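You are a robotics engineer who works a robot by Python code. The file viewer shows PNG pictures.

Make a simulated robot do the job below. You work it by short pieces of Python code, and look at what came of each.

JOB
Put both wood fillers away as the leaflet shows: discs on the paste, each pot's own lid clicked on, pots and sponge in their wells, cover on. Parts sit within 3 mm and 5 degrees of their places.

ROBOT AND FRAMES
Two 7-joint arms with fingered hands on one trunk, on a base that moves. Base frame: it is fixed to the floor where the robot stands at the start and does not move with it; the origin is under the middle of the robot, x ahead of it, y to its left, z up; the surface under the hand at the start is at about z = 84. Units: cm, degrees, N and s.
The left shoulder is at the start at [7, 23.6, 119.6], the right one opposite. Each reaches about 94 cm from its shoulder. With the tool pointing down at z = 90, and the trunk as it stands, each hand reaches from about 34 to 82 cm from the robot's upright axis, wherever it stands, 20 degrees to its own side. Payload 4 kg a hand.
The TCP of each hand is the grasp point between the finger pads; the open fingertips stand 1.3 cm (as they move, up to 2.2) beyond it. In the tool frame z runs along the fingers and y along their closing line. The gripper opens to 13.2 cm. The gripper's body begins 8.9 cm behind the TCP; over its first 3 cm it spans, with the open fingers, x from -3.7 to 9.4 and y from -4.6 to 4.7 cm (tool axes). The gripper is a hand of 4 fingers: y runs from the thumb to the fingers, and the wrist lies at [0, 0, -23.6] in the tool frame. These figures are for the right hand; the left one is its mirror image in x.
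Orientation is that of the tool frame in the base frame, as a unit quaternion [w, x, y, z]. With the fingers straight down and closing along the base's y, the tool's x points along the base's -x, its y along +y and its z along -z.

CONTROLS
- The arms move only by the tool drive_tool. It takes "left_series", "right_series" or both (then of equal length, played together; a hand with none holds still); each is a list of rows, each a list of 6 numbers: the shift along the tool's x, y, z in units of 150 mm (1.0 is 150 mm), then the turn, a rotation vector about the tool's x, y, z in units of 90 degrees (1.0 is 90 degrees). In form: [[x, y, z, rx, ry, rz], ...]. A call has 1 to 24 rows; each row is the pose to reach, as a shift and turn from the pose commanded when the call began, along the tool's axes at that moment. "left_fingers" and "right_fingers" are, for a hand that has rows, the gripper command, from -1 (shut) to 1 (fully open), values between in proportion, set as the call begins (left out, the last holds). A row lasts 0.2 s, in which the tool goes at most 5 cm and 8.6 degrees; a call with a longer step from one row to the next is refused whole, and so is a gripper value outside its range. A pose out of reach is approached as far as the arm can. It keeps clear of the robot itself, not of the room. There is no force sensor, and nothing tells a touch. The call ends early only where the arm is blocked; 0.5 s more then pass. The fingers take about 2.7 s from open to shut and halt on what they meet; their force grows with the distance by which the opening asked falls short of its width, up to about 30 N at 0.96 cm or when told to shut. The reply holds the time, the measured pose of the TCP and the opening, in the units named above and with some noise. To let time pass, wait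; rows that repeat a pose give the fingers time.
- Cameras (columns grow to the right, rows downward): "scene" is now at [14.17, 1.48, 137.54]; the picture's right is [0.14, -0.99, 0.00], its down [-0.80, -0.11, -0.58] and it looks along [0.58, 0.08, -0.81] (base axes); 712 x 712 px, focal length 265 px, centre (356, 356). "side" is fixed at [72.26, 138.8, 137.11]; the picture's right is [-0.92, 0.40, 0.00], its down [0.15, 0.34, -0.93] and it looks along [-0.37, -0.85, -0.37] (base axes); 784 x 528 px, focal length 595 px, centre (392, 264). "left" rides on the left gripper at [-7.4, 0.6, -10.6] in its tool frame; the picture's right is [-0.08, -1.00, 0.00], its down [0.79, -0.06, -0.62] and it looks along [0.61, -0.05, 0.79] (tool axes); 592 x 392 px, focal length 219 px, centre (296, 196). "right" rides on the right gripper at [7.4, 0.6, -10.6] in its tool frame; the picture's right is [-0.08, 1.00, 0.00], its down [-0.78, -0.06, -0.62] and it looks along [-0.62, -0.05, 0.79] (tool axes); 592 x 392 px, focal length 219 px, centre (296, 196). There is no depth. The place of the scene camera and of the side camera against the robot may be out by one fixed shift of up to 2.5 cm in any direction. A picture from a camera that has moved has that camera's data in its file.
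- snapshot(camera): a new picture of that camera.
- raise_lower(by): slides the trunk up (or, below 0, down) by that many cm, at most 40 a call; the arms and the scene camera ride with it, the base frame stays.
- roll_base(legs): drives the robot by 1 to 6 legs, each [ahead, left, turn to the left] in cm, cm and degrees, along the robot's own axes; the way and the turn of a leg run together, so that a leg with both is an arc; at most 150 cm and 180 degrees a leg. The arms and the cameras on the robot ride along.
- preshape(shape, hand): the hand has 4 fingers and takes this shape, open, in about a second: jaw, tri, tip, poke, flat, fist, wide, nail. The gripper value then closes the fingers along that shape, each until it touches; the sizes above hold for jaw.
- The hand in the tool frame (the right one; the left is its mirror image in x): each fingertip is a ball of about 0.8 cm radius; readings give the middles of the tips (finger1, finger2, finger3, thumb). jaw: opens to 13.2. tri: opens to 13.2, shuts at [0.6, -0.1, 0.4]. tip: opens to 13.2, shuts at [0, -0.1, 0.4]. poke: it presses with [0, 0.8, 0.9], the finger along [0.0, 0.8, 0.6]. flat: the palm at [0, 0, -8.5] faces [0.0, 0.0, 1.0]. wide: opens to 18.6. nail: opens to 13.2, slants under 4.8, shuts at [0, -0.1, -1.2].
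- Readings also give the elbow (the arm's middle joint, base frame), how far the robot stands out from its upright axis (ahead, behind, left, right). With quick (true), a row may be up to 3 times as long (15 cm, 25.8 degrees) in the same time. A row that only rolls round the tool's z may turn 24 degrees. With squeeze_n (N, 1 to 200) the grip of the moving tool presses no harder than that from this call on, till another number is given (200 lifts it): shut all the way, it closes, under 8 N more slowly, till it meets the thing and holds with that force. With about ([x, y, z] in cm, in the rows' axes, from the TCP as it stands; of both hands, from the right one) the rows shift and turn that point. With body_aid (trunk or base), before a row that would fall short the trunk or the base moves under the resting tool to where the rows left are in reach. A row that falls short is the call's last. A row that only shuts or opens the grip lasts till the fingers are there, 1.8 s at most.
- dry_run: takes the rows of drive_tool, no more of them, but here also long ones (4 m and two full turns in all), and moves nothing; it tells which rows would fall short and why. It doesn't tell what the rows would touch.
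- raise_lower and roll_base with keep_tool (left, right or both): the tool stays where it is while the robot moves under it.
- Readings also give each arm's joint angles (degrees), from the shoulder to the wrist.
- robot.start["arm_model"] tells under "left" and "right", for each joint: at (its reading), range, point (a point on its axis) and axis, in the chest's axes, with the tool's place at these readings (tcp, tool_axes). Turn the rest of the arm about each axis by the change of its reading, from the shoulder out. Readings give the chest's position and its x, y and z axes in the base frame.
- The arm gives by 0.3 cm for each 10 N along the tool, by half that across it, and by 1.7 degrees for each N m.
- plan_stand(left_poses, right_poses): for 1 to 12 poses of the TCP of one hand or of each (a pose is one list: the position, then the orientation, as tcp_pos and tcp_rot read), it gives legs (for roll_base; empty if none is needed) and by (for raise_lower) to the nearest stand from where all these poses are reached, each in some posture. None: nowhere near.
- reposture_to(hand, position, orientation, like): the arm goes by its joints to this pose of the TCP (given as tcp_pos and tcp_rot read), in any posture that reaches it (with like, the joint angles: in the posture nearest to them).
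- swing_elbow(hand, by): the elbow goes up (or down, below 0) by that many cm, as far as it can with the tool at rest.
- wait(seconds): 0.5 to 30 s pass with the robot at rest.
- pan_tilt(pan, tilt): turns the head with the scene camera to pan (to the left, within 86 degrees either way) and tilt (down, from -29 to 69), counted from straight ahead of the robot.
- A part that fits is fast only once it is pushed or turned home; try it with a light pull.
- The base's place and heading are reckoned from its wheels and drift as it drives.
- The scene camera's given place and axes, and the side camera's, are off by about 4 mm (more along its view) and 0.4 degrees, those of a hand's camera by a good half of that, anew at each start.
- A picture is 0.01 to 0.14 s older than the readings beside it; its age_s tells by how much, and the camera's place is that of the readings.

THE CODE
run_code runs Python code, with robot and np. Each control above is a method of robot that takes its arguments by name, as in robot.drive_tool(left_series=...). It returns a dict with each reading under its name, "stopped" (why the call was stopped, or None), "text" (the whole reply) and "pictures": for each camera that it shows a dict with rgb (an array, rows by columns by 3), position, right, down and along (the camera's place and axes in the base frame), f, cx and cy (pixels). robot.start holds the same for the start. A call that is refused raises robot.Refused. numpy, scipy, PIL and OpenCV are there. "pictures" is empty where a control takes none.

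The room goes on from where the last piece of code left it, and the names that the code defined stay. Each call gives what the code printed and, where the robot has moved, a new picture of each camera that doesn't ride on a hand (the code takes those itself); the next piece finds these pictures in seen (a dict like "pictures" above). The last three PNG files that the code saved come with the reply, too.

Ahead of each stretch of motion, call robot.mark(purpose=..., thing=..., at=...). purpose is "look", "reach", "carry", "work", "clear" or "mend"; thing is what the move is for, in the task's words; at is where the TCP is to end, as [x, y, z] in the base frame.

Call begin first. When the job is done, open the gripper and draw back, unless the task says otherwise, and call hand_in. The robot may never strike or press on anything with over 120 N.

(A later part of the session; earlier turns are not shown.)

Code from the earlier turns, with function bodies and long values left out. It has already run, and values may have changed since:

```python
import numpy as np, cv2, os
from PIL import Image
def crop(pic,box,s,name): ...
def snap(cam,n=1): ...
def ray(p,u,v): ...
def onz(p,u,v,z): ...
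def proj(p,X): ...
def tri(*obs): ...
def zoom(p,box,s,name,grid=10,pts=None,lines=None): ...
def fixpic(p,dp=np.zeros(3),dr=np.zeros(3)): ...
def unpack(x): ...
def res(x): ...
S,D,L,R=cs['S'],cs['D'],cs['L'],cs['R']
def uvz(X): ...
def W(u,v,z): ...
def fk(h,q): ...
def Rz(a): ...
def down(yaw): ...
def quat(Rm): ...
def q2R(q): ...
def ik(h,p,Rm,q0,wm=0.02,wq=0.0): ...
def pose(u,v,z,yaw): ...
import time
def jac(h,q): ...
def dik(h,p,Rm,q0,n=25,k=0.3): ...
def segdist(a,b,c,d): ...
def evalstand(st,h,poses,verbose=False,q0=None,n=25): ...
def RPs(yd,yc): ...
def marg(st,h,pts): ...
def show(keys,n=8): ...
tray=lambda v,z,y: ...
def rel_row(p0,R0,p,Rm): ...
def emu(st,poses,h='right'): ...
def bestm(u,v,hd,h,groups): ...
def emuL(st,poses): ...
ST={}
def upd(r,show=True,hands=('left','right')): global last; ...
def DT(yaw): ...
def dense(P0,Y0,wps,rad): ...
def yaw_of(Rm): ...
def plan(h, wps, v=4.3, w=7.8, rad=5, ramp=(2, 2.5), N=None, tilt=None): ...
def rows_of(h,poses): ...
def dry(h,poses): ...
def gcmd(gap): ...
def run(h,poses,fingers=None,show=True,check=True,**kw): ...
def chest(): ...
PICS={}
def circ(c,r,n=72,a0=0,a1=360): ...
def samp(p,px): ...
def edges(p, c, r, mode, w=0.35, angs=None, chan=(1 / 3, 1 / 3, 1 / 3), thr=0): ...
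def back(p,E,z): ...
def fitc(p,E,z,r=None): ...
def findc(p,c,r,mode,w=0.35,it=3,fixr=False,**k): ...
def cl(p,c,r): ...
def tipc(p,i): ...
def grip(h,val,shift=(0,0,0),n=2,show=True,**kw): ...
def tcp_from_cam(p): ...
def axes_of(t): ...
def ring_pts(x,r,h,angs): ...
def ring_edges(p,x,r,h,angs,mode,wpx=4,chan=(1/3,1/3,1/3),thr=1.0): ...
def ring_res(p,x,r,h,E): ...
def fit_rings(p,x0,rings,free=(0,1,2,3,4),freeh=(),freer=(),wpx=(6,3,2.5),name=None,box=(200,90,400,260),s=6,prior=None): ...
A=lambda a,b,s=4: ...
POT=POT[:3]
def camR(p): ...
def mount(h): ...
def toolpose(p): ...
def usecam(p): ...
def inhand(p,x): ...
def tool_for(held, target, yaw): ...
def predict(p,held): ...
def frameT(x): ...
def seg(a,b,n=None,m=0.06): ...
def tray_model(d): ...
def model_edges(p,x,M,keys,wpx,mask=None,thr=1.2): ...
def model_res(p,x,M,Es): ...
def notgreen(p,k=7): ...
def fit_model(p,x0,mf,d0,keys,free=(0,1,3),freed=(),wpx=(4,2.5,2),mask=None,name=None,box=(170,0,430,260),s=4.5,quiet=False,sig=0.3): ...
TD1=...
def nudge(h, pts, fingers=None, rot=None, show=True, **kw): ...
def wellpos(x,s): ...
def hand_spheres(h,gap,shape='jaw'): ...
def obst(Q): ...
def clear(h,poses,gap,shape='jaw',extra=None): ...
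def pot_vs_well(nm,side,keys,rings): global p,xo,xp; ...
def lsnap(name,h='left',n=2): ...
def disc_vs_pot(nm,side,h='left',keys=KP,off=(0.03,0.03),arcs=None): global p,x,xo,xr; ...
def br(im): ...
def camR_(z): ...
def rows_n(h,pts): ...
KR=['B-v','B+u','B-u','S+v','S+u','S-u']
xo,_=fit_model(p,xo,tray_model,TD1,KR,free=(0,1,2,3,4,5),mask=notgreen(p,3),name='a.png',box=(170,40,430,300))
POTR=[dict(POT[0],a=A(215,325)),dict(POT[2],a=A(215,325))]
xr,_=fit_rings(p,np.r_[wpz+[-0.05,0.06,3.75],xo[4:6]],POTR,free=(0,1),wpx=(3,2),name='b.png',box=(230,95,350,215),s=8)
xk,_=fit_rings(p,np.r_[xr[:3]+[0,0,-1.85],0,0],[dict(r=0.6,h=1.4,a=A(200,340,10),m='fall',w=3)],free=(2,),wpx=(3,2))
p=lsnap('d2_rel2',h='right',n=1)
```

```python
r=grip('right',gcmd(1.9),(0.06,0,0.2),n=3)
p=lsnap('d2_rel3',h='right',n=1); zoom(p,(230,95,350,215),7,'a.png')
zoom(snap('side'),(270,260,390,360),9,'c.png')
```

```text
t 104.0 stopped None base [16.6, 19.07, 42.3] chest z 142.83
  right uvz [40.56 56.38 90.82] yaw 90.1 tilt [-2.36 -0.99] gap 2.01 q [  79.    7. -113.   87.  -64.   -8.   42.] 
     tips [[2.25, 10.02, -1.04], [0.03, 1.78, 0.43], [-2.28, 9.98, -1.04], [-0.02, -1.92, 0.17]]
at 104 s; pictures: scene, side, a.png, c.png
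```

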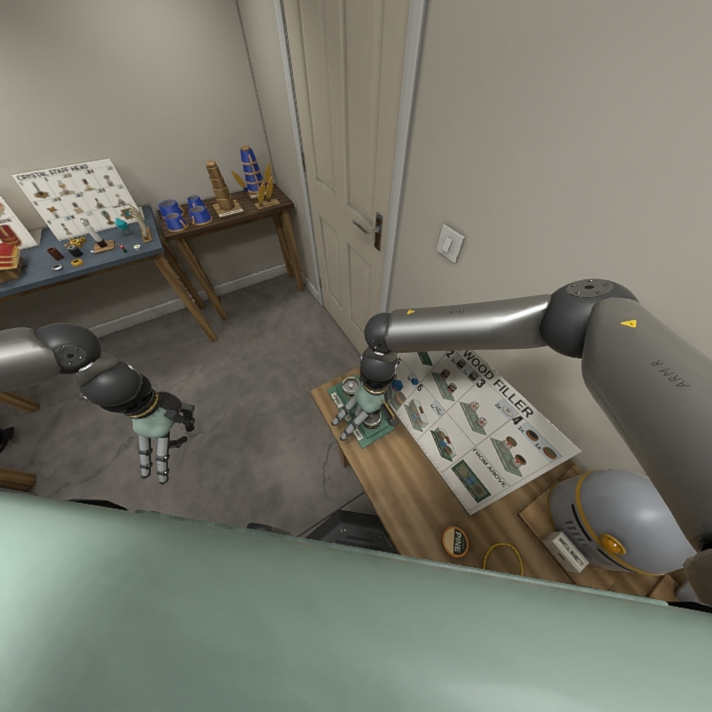

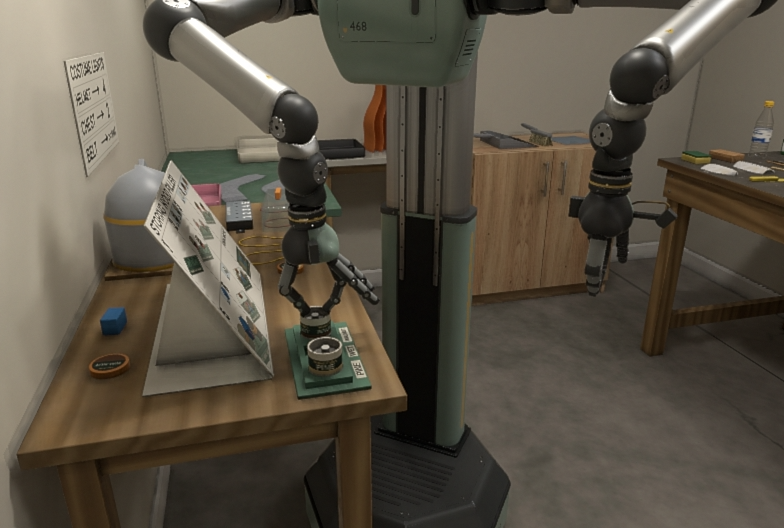

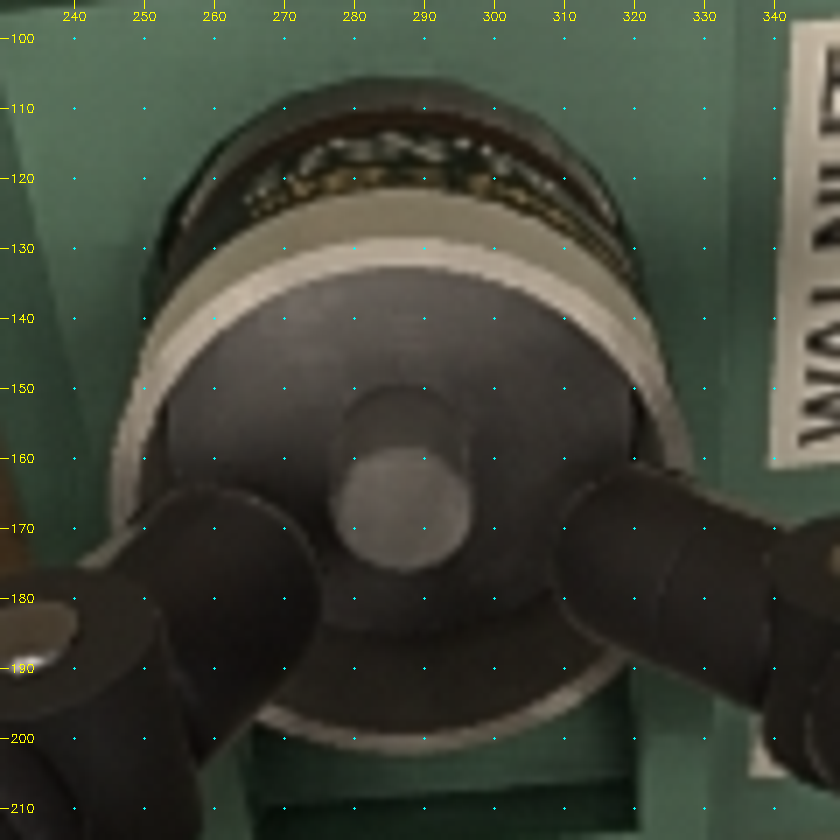

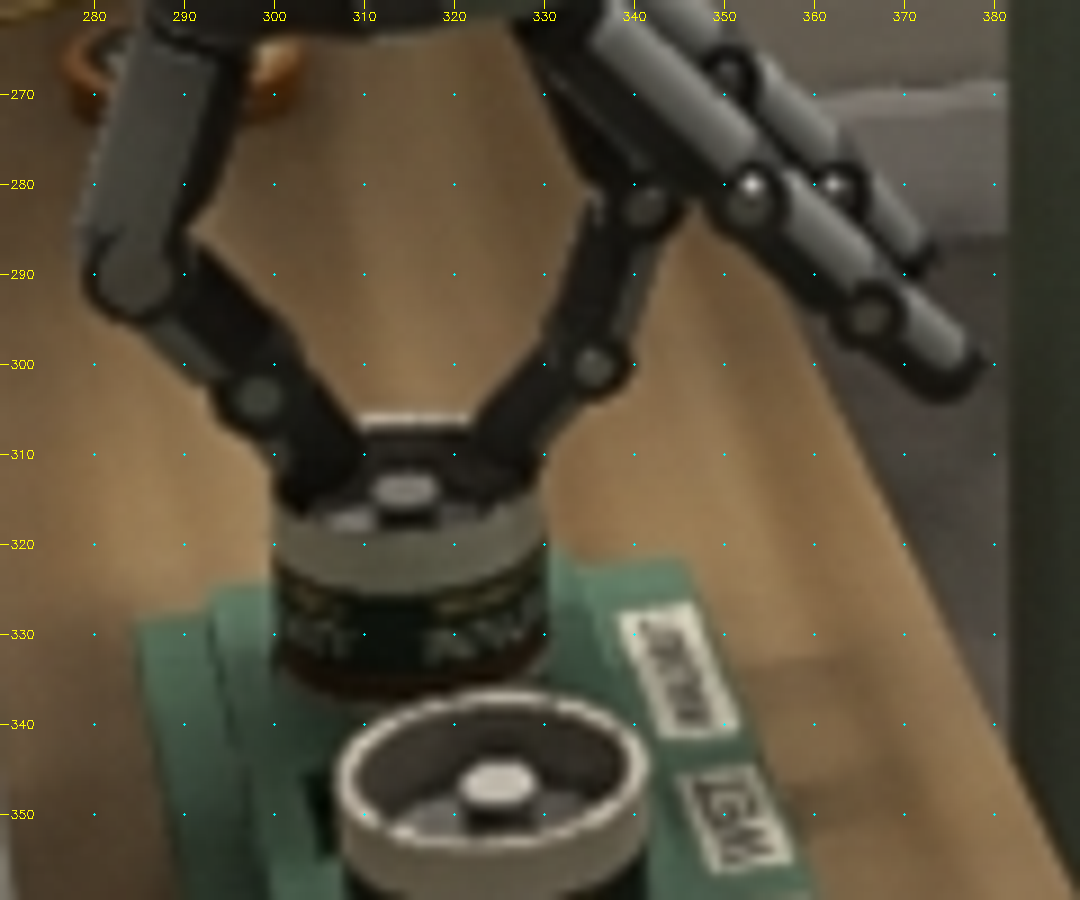

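```python
r=nudge('right',[(0,0,0.05),(0,0,0.3),(0,0,0.9),(0,0,1.6)],fingers=gcmd(1.3))
p=lsnap('d2_up',h='right')
xo,_=fit_model(p,xo,tray_model,TD1,KR,free=(0,1,2,3,4,5),mask=notgreen(p,3),quiet=True); wpz=wellpos(xo,-1)
xp,_=fit_rings(p,np.r_[wpz+[-0.05,0.18,3.76],0,0],[dict(POT[0],a=A(190,350)),POTR[1]],free=(0,1,2)); print('pot top - well',xp[:3]-wpz)
zoom(p,(230,95,350,215),7,'a.png')
tests={
'plid':[(40.6,56,95,90),(42,22.2,94,90),(42,22.2,85.5,90),(42,22.2,94,90),(40.8,67.9,94,90),(40.8,67.9,90,90)],
'plid60':[(40.6,56,95,90),(42,22.2,92,60),(42,22.2,85.5,60),(42,22.2,92,60),(40.8,67.9,94,90),(40.8,67.9,90,90)],
'wlid':[(40.6,56,95,90),(50,57,107,90),(59,57,117,90),(73.9,56.5,116,90),(73.9,56.5,85.5,90),(73.9,56.5,117,90),(58,56,117,90),(40.8,56.2,96,90),(40.8,56.2,90,90)],
'sp':[(40.6,56,95,90),(50,52,107,60),(59,47,117,30),(75.2,42,116,-7),(75.2,42,86.5,-7),(75.2,42,117,-7),(58,52,117,40),(40.8,62,96,90),(40.8,62,87,90)],
'cov':[(40.6,56,95,90),(48,20,97,90),(46,-5,98,85),(40.6,-15.6,98,82),(40.6,-15.6,92,82),(40.6,-15.6,98,82),(48,0,99,85),(48,20,99,90),(40.8,62,101,90),(40.8,62,92.5,90)]}
for k,w_ in tests.items():
    pl=[(W(*a[:3]),DT(a[3])) for a in w_]; print(k,dry('right',pl))
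```

```text
t 106.0 stopped None base [16.6, 19.07, 42.3] chest z 142.83
  right uvz [40.72 56.5  92.6 ] yaw 90.1 tilt [-2.36 -0.99] gap 1.27 q [  80.    7. -112.   89.  -65.   -7.   42.] 
     tips [[2.32, 10.38, -1.2], [0.06, 1.4, 0.49], [-2.29, 10.18, -1.18], [-0.09, -1.58, 0.28]]
pos [40.73 56.26 89.75] tilt deg [0. 0.] med res [(41, 0.12), (28, 0.2)] [] []
pot top - well [-0.03  0.19  3.73]
plid every row is in reach
plid60 every row is in reach
wlid every row is in reach
sp every row is in reach
cov right hand would fall short: row 2, 3, 4, 5, 6, 7, 8, 9 (row 2: joint 4 at its end (1 is at the shoulder); short by 4.3 cm and 0.0 degrees; another posture of the arm reaches the last pose; with body_aid the robot looks for a place from which the rows are in reach)
at 106 s; pictures: scene, side, a.png
```

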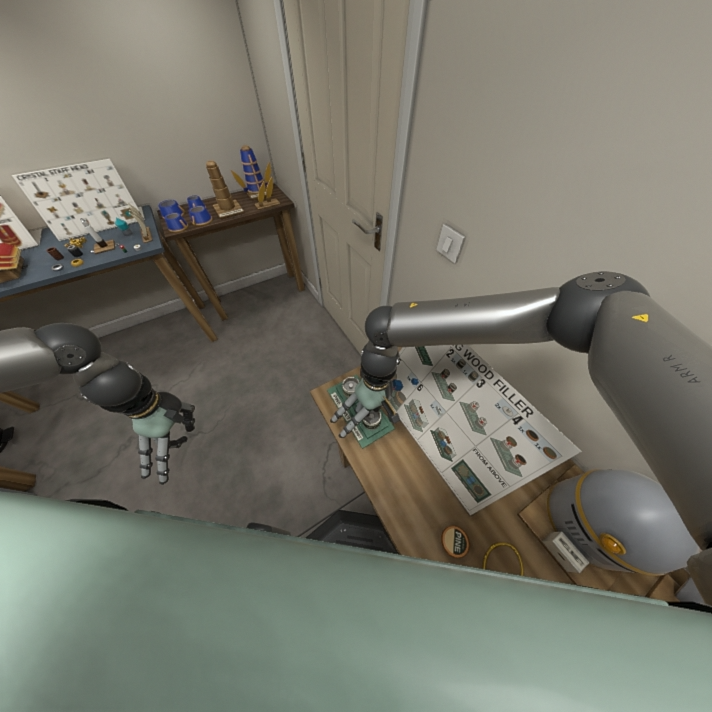

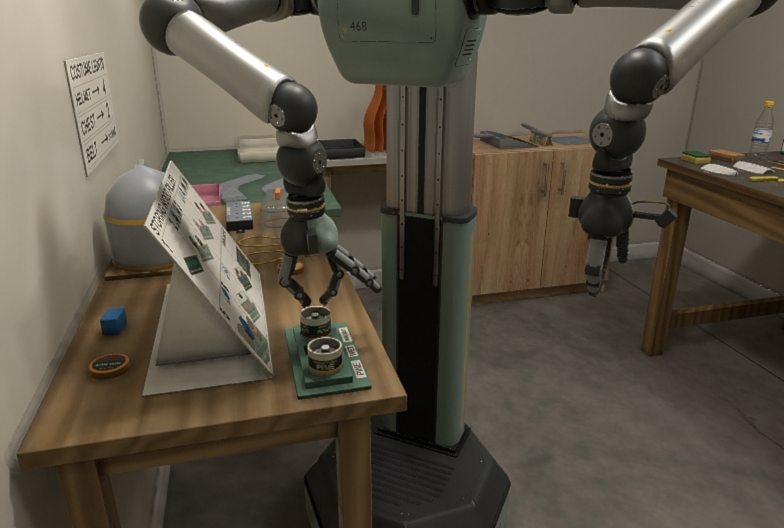

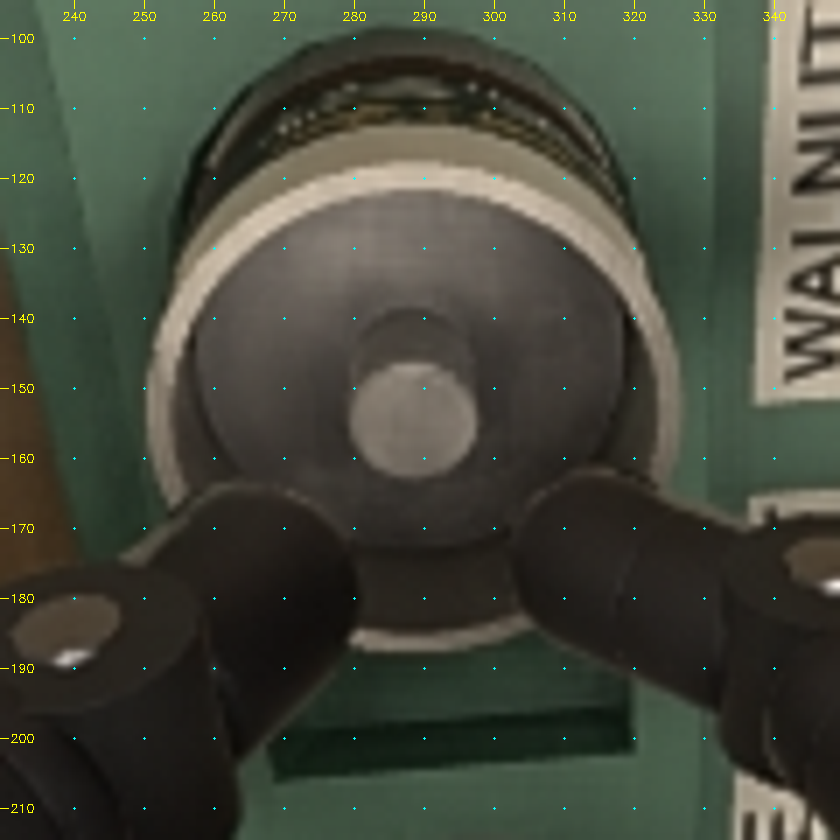

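```python
OR=(1,0,-1)
LID=[dict(r=2.92,h=0,a=A(0,360),m='fall',chan=(1,-0.3,-0.5)),dict(r=2.92,h=-1.15,a=A(50,130),m='rise',chan=(0,0.5,0.5))]
for nm in ['pp_hover','pp_pre','pp_grip','pp_lift']:
    q=PICS[nm]
    for z in (84.85,):
        x,g=fit_rings(q,[42.1,21.9,z,0,0],LID,free=(0,1),freeh=(1,),freer=(0,),wpx=(4,3,2),name='a.png' if nm=='pp_pre' else None,box=(275,222,355,287),s=13)
print('side view',uvz(onz(D,277.5,267.5,85)),uvz(onz(D,303,265,85)))
```

```text
pos [42.13 21.84 84.85] tilt deg [0. 0.] med res [(91, 0.07), (21, 0.1)] [('h', 1, np.float64(-1.24))] [('r', 0, np.float64(2.956))]
pos [42.05 21.93 84.85] tilt deg [0. 0.] med res [(91, 0.14), (21, 0.1)] [('h', 1, np.float64(-1.21))] [('r', 0, np.float64(2.958))]
pos [41.99 21.86 84.85] tilt deg [0. 0.] med res [(91, 0.16), (21, 0.12)] [('h', 1, np.float64(-1.19))] [('r', 0, np.float64(2.955))]
pos [42.06 22.01 84.85] tilt deg [0. 0.] med res [(91, 0.17), (7, 0.14)] [('h', 1, np.float64(-1.18))] [('r', 0, np.float64(2.935))]
side view [44.29 23.07 85.  ] [38.66 23.08 85.  ]
at 106 s; pictures: a.png
```

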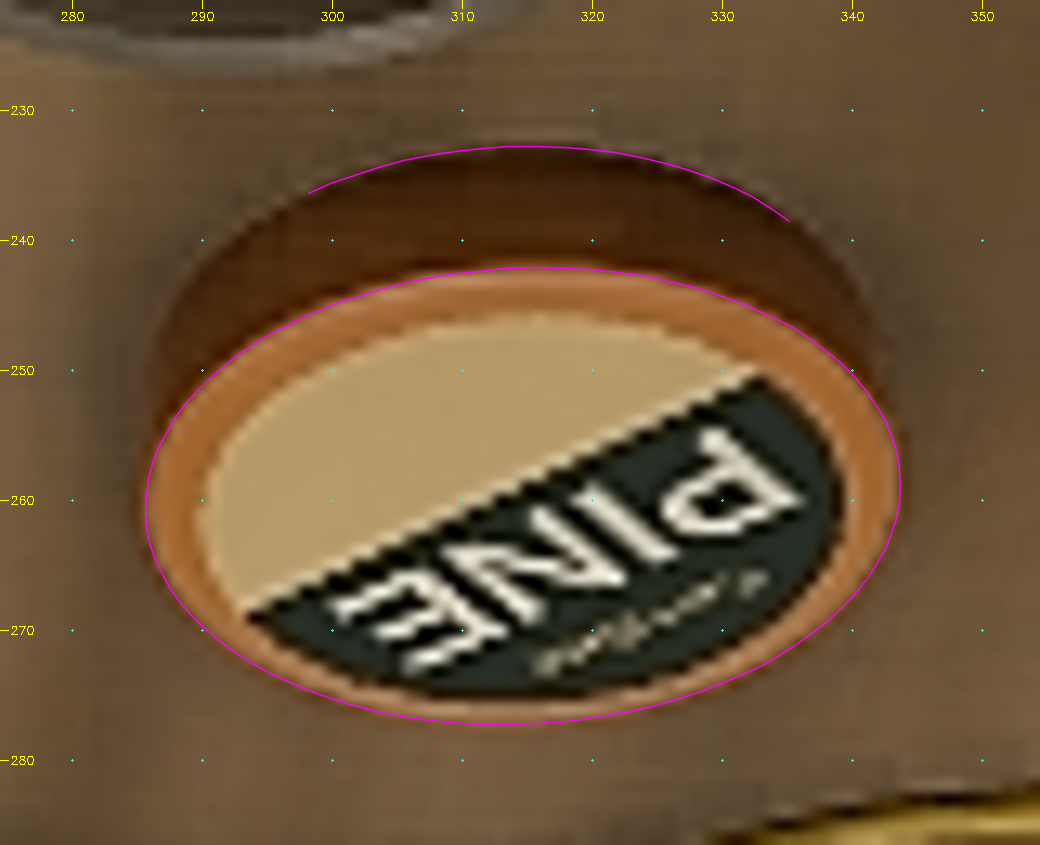

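```python
robot.mark(purpose='reach',thing='pine lid',at=list(W(41.9,22.2,85.6)))
r=upd(robot.preshape(shape='jaw',hand='right'),hands=('right',))
s=uvz(ST['right']['p'])
pl=plan('right',[(s[0],s[1]-4,94,88),(41.9,22.2,92,62),(41.9,22.2,88.5,60)],rad=[3,3],v=4.2,ramp=(2,3.5)); print(len(pl),dry('right',pl)); clear('right',pl[:4],13); clear('right',pl[4:],9)
r=run('right',pl,fingers=gcmd(7.4))
p=lsnap('pl_hover',h='right')
def lidrings(az,full=True):
    a=A(0,360) if full else np.r_[A(-50,50),A(140,220)]+az
    return [dict(r=2.93,h=0,a=a,m='fall',chan=(1,-0.3,-0.5)),dict(r=2.93,h=-1.2,a=A(-40,40)+az,m='rise',chan=(0,0.5,0.5))]
xl,g=fit_rings(p,[41.9,22.2,85.3,0,0],lidrings(240)[:1],free=(0,1),freer=(0,),wpx=(9,4,2))
xl,g=fit_rings(p,xl,lidrings(240),free=(0,1,2),freeh=(1,),wpx=(3,2),name='a.png',box=(190,70,400,240),s=6); print(inhand(p,xl))
```

```text
t 106.9 stopped None base [16.6, 19.07, 42.3] chest z 142.83
  right uvz [40.74 56.51 92.58] yaw 90.1 tilt [-2.36 -0.99] gap 13.17 q [  80.    7. -112.   89.  -65.   -7.   42.] 
     tips [[2.29, 7.57, 0.44], [0.04, 6.96, 0.67], [-2.28, 7.51, 0.49], [-0.04, -7.15, 0.61]]
12 every row is in reach
{'leaflet': (3.0, 0, 4), 'prop': (13.5, 0, 6), 'wall': (13.7, 3, 23), 'helmet': (31.8, 3, 4), 'plate': (41.4, 3, 23)} min joint margin 17
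{'leaflet': (4.1, 4, 4), 'prop': (13.7, 2, 6), 'wall': (9.3, 4, 23), 'helmet': (16.1, 7, 25), 'plate': (19.5, 7, 23)} min joint margin 5
t 109.7 stopped None base [16.6, 19.07, 42.3] chest z 142.92
  right uvz [41.79 22.12 88.42] yaw 60.0 tilt [-0.03 -0.16] gap 7.4 q [  62.   48. -126.  134.  -55.  -52.   66.] 
     tips [[2.28, 4.52, 0.48], [0.05, 4.54, 0.48], [-2.39, 4.54, 0.62], [-0.05, -4.67, 0.36]]
pos [41.66 22.08 85.3 ] tilt deg [0. 0.] med res [(91, 0.09)] [] [('r', 0, np.float64(2.92))]
pos [41.68 22.1  85.25] tilt deg [0. 0.] med res [(91, 0.09), (19, 0.44)] [('h', 1, np.float64(-1.42))] []
(array([-0.  , -0.08,  3.05]), array([ 0., -0., -1.]))
at 110 s; pictures: scene, side, a.png
```

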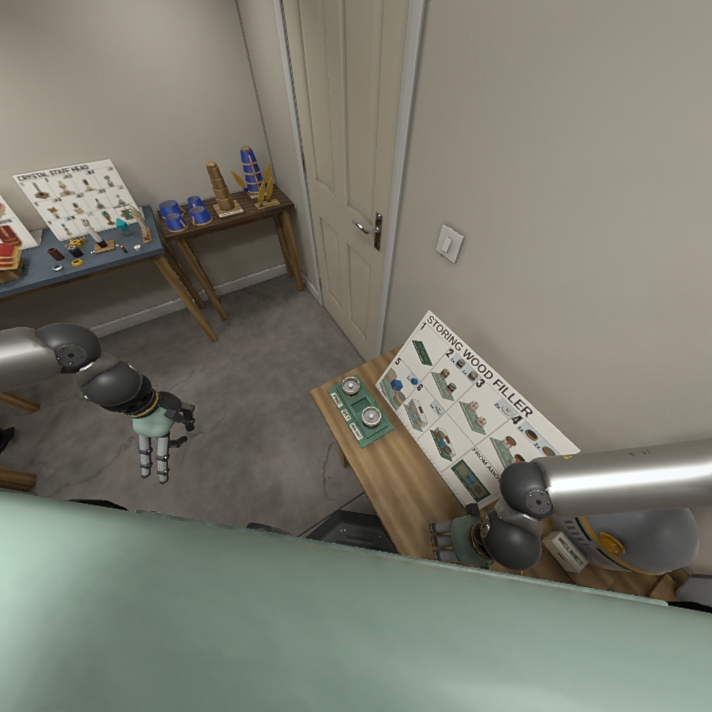

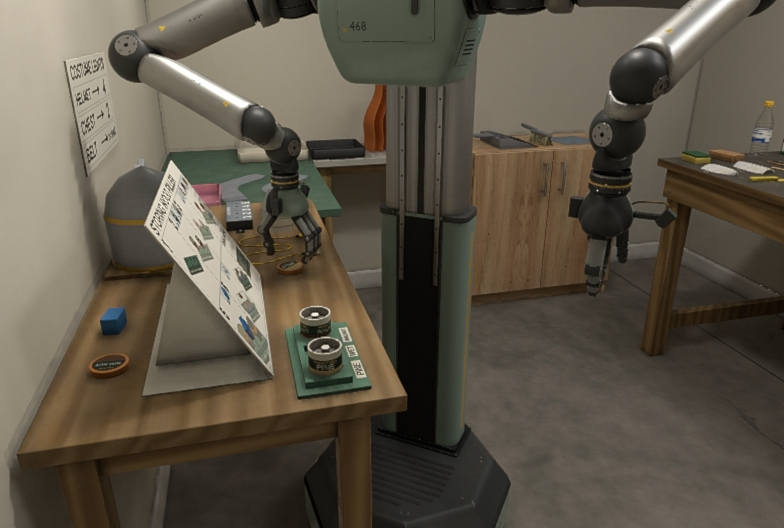

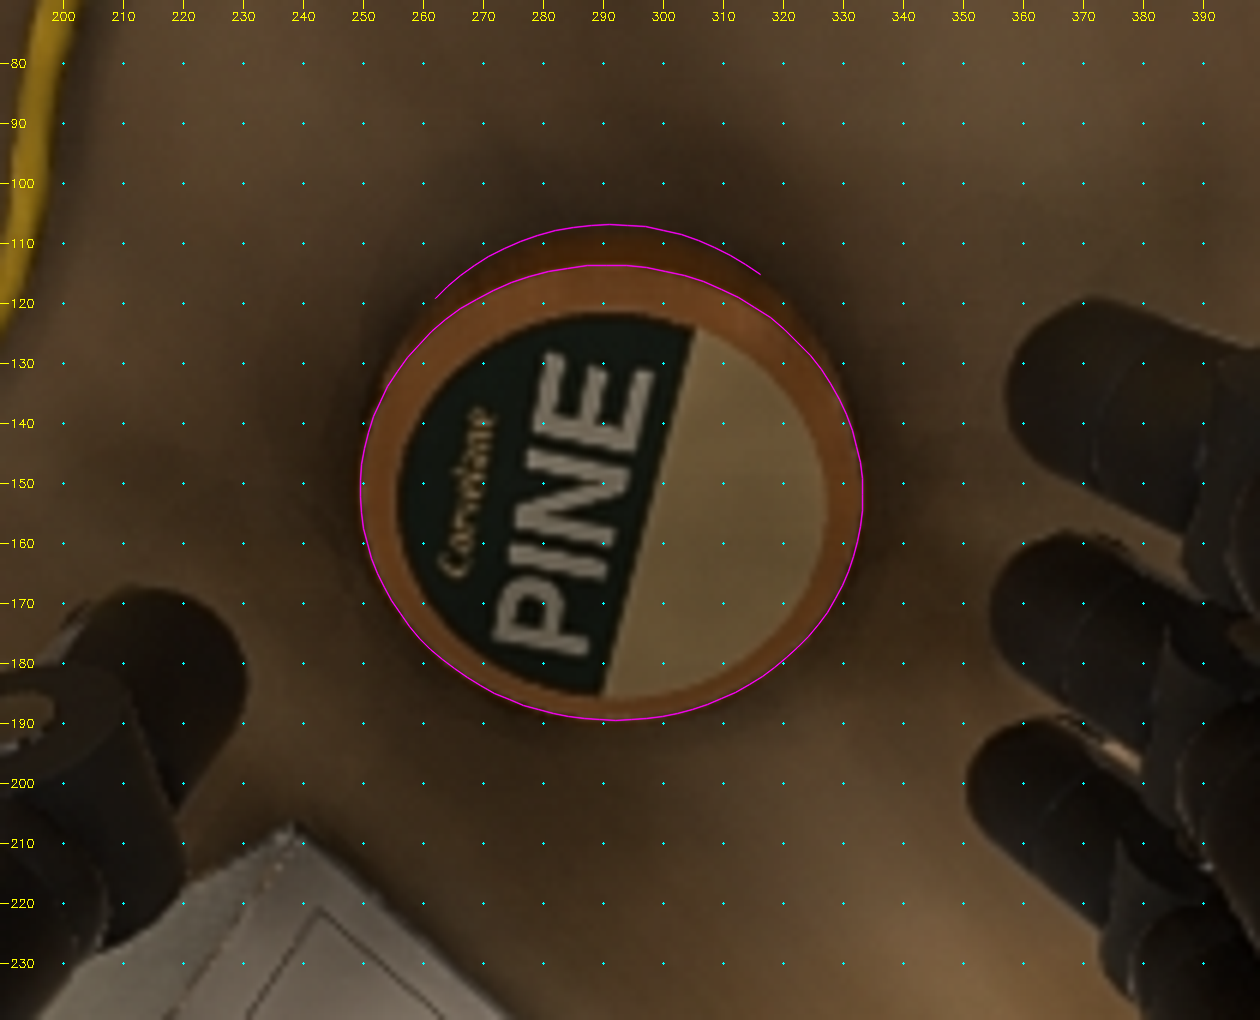

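```python
p=lsnap('pl_hover2','right')
Image.fromarray(p['rgb']).resize((1184,784),Image.BICUBIC).save('a.png')
s=snap('scene',1); Image.fromarray(s['rgb']).resize((1068,1068),Image.BICUBIC).save('b.png')
s=snap('side',1); Image.fromarray(s['rgb']).resize((1568,1056),Image.BICUBIC).save('c.png')
```

```text
at 110 s; pictures: a.png, b.png, c.png
```

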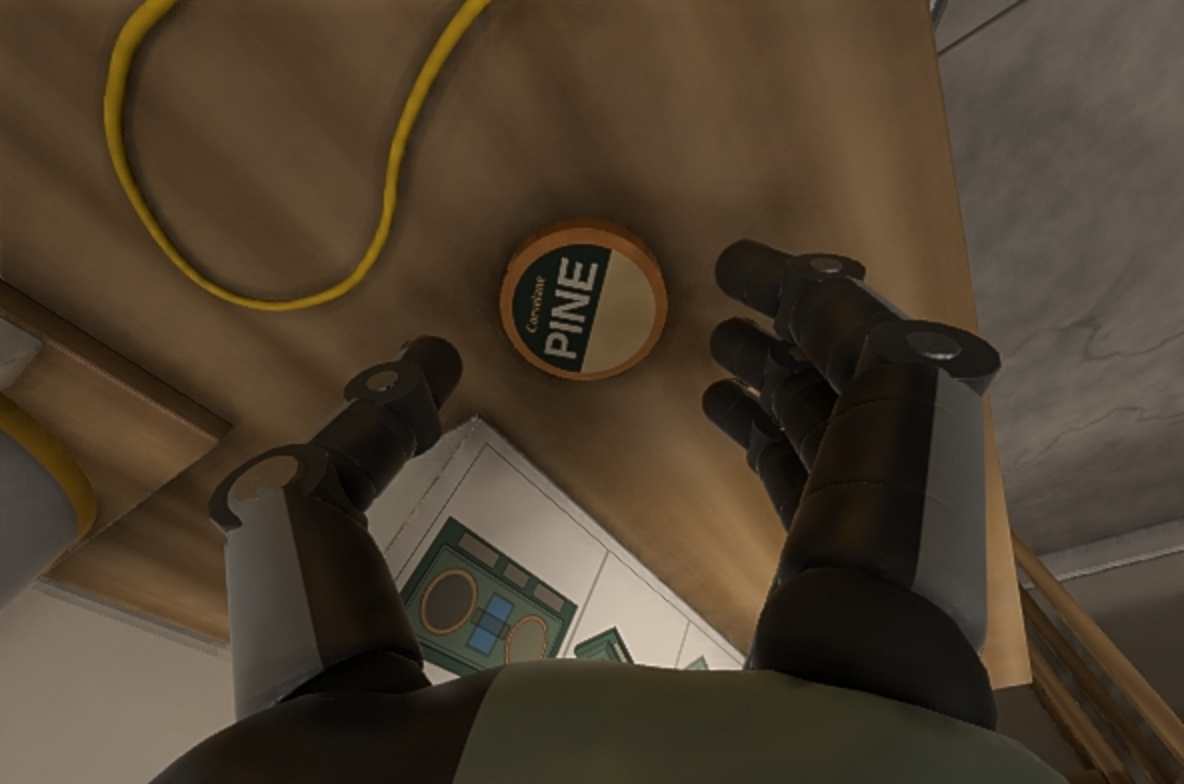

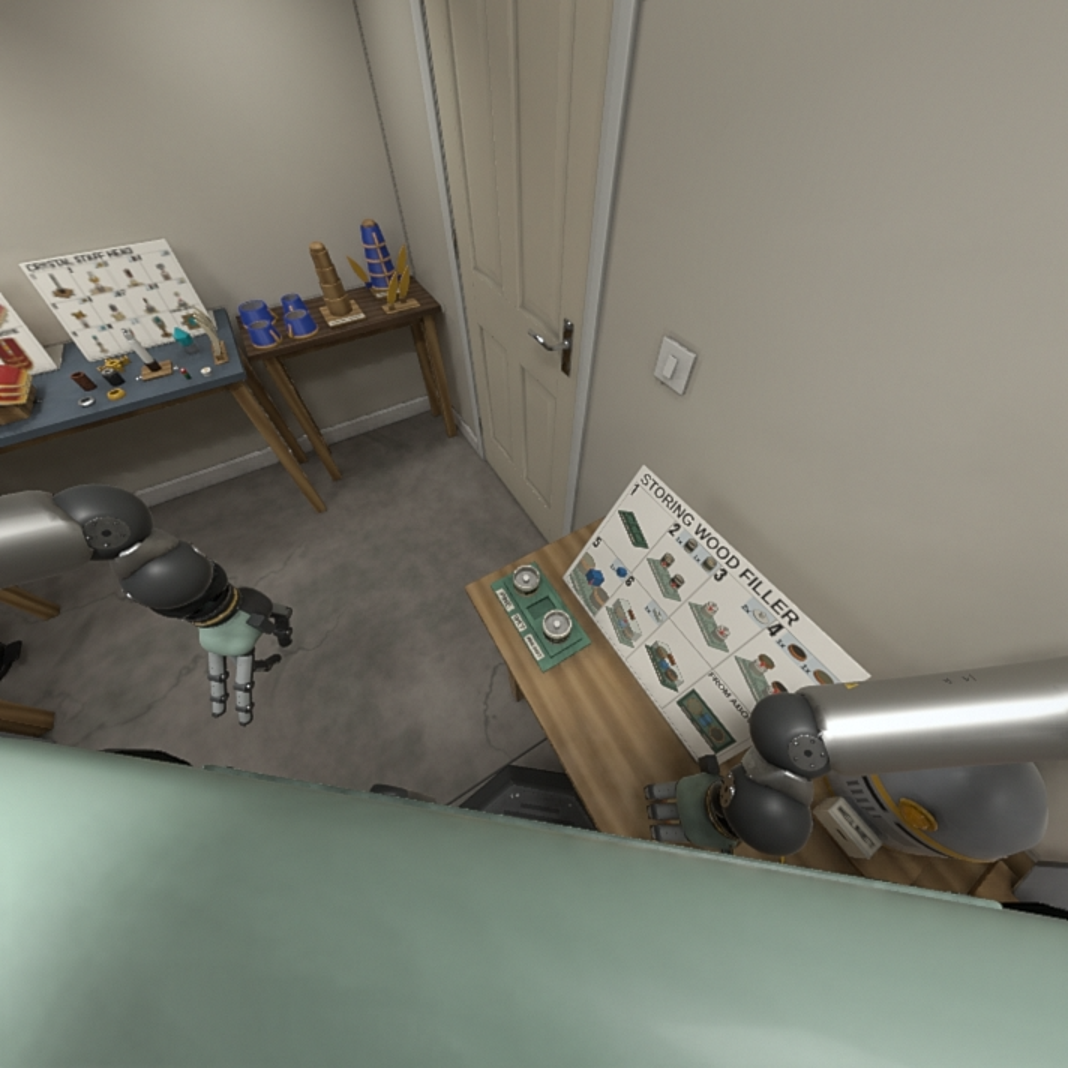

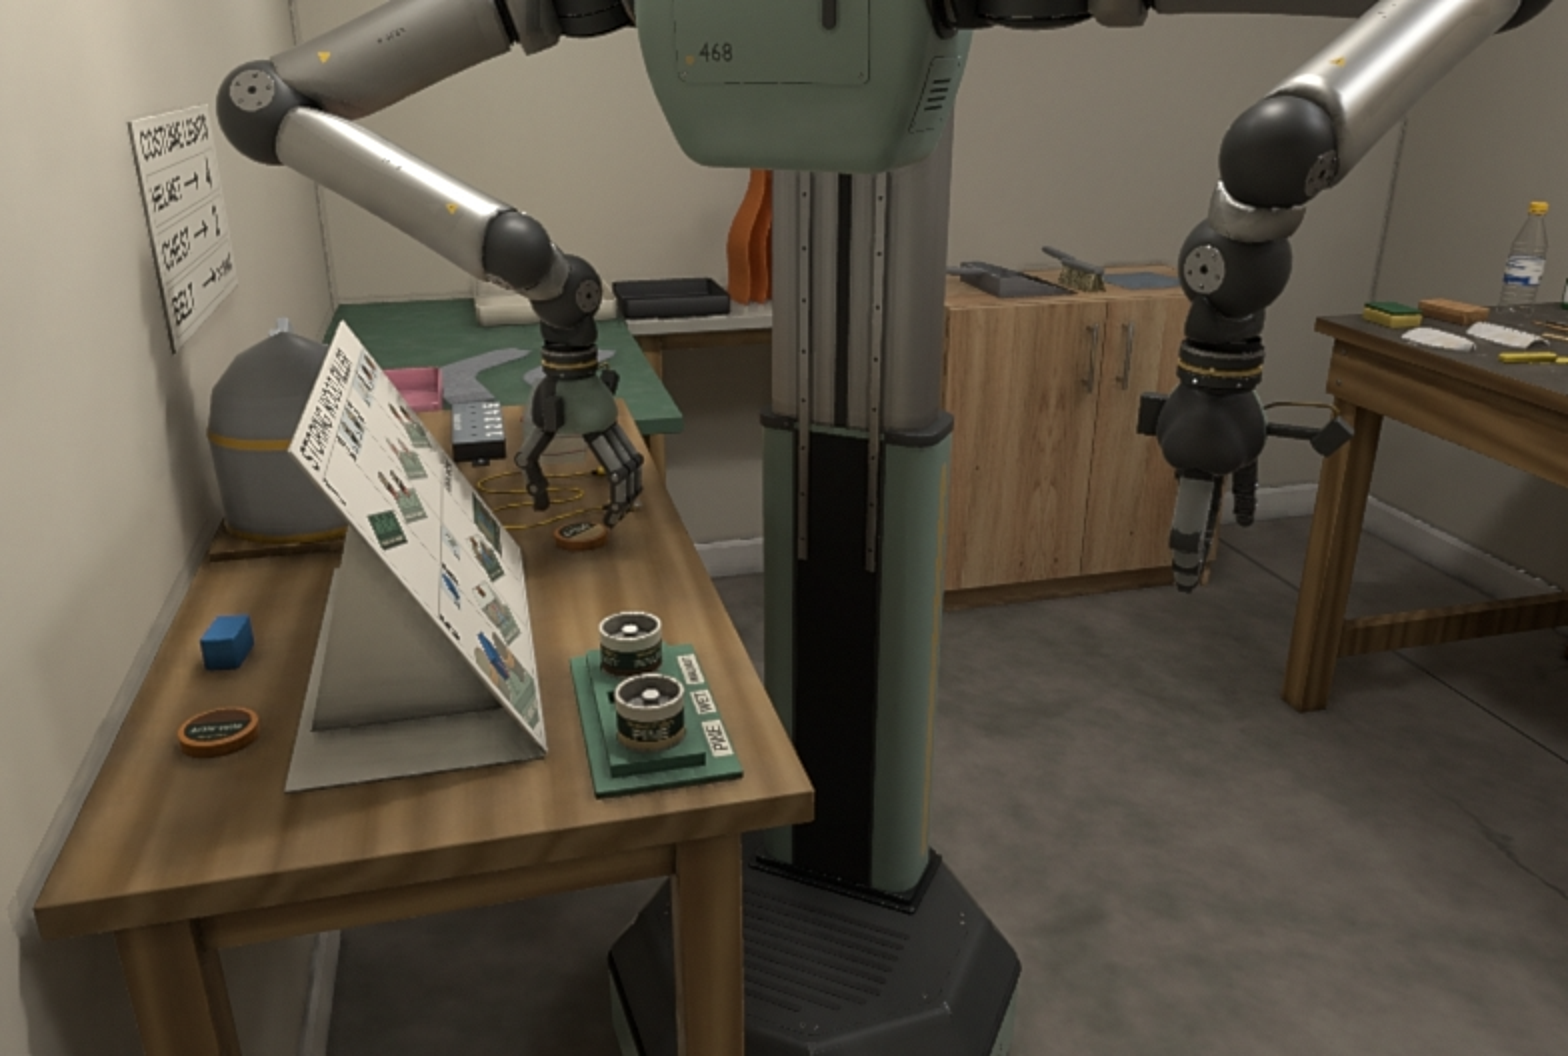

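```python
robot.mark(purpose='reach',thing='pine lid',at=list(W(41.79,22.12,85.68)))
h='right'
r=nudge(h,[(0,0,-1.2),(0,0,-2.3),(0,0,-2.74)])
p=lsnap('pl_down','right')
xl2,_=fit_rings(p,np.r_[xl[:3],0,0],lidrings(240,False),free=(0,1,2),wpx=(4,3,2),name='a.png',box=(200,90,400,260))
print(inhand(p,xl2), uvz(toolpose(p)[0]))
```

```text
t 110.9 stopped None base [16.6, 19.07, 42.3] chest z 142.66
  right uvz [41.73 22.18 85.71] yaw 60.0 tilt [-0.03 -0.16] gap 7.4 q [  56.   50. -123.  130.  -50.  -52.   57.] 
     tips [[2.28, 4.52, 0.48], [0.05, 4.54, 0.48], [-2.39, 4.54, 0.62], [-0.05, -4.67, 0.36]]
pos [41.71 22.09 85.24] tilt deg [0. 0.] med res [(47, 0.1), (18, 0.59)] [] []
(array([-0.08, -0.04,  0.32]), array([ 0., -0., -1.])) [41.64 22.04 85.56]
at 111 s; pictures: scene, side, a.png
```

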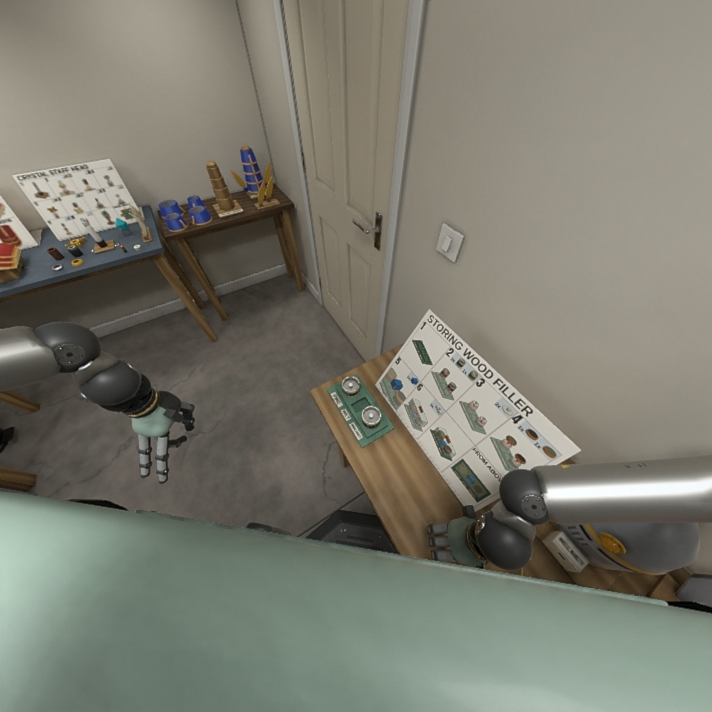

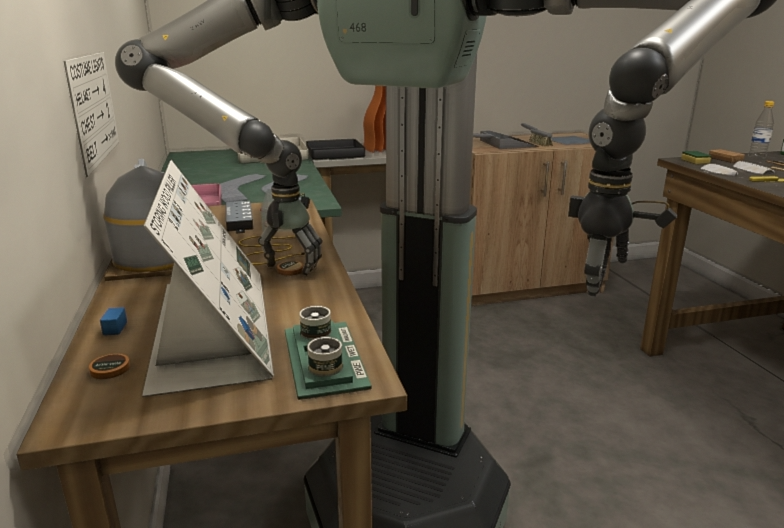

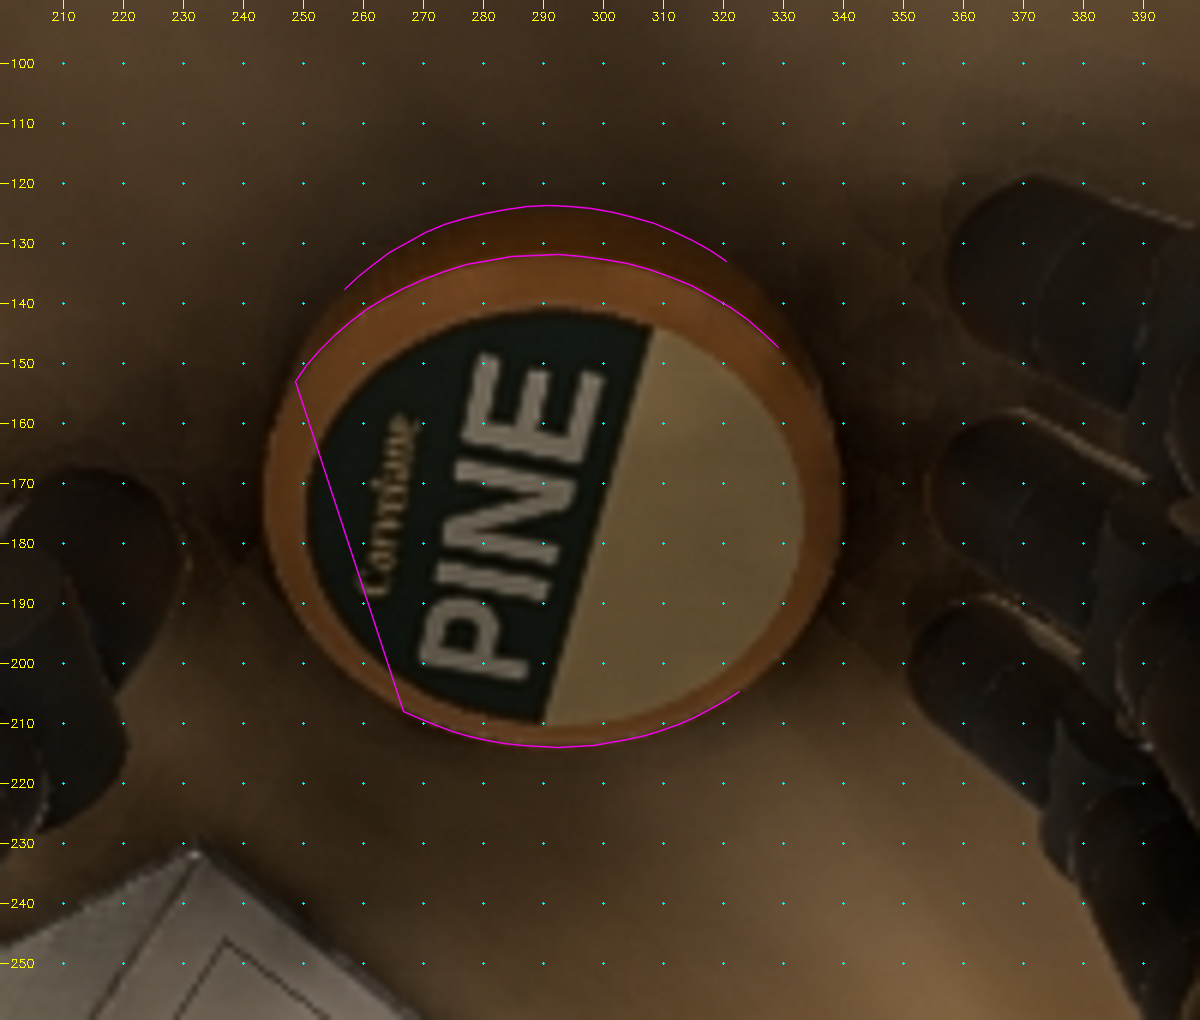

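```python
r=grip(h,-1,(0,0,-0.07),n=9,squeeze_n=15)
p=lsnap('pl_shut','right')
xl3,_=fit_rings(p,np.r_[xl2[:3],0,0],lidrings(240,False),free=(0,1,2),wpx=(4,3,2),name='a.png',box=(200,90,400,260))
print(inhand(p,xl3), uvz(toolpose(p)[0]))
```

```text
t 113.7 stopped None base [16.6, 19.07, 42.3] chest z 142.66
  right uvz [41.69 22.19 85.74] yaw 60.0 tilt [0. 0.] gap 4.63 q [  56.   50. -123.  130.  -50.  -52.   57.] 
     tips [[2.33, 2.31, 0.54], [-0.01, 3.4, 0.51], [-2.32, 2.6, 0.6], [0.01, -3.62, 0.31]]
pos [41.85 22.01 85.33] tilt deg [0. 0.] med res [(46, 0.19), (15, 1.0)] [] []
(array([-0.09, -0.16,  0.29]), array([ 0., -0., -1.])) [41.66 22.01 85.62]
at 114 s; pictures: scene, side, a.png
```

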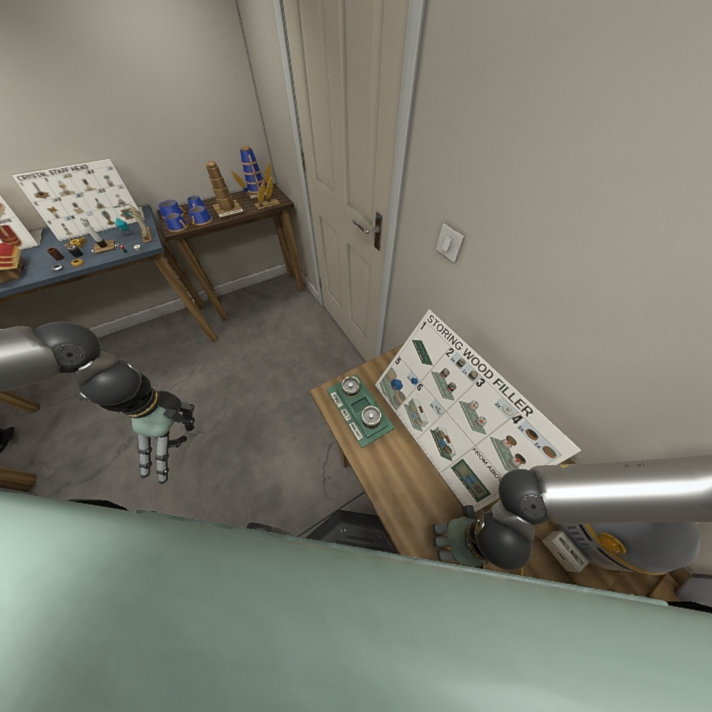

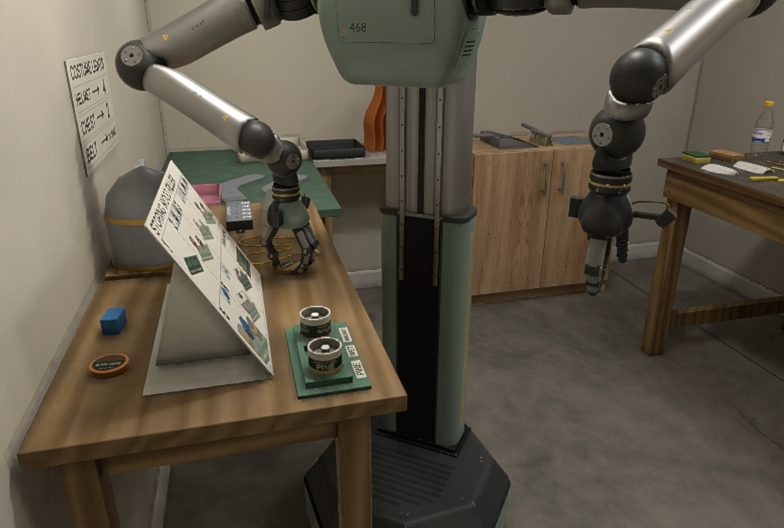

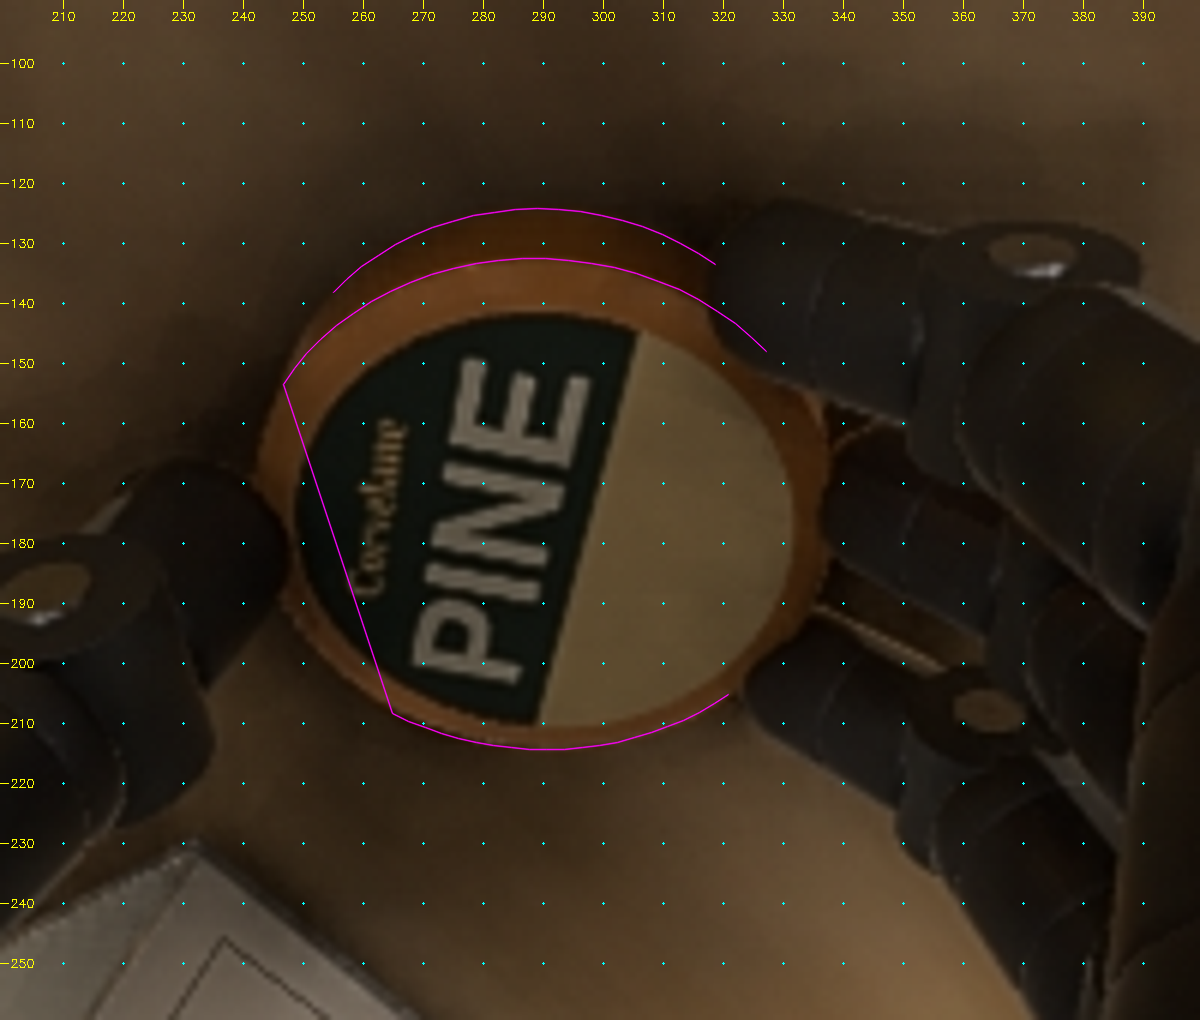

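```python
robot.mark(purpose='carry',thing='pine lid',at=list(W(40.85,67.8,90.4)))
r=nudge(h,[(0,0,0.3),(0,0,0.9),(0,0,1.7),(0,0,2.5)])
p=lsnap('pl_lift','right')
held=inhand(PICS['pl_shut'],xl3)
xl4,_=fit_rings(p,predict(p,held),lidrings(240,False),free=(0,1,2),wpx=(4,3,2),name='a.png',box=(200,90,400,260))
print(inhand(p,xl4), uvz(toolpose(p)[0]))
```

```text
t 115.7 stopped None base [16.6, 19.07, 42.3] chest z 142.66
  right uvz [41.73 21.98 88.17] yaw 60.0 tilt [-0.09 -0.06] gap 3.81 q [  58.   50. -121.  134.  -57.  -52.   64.] 
     tips [[2.33, 1.9, 0.47], [-0.05, 2.93, 0.5], [-2.23, 2.15, 0.54], [0.0, -3.09, 0.35]]
pos [41.85 21.85 87.58] tilt deg [ 0.12 -0.06] med res [(31, 0.23), (16, 0.56)] [] []
(array([ 0.  , -0.23,  0.49]), array([ 0., -0., -1.])) [41.66 21.97 88.07]
at 116 s; pictures: scene, side, a.png
```

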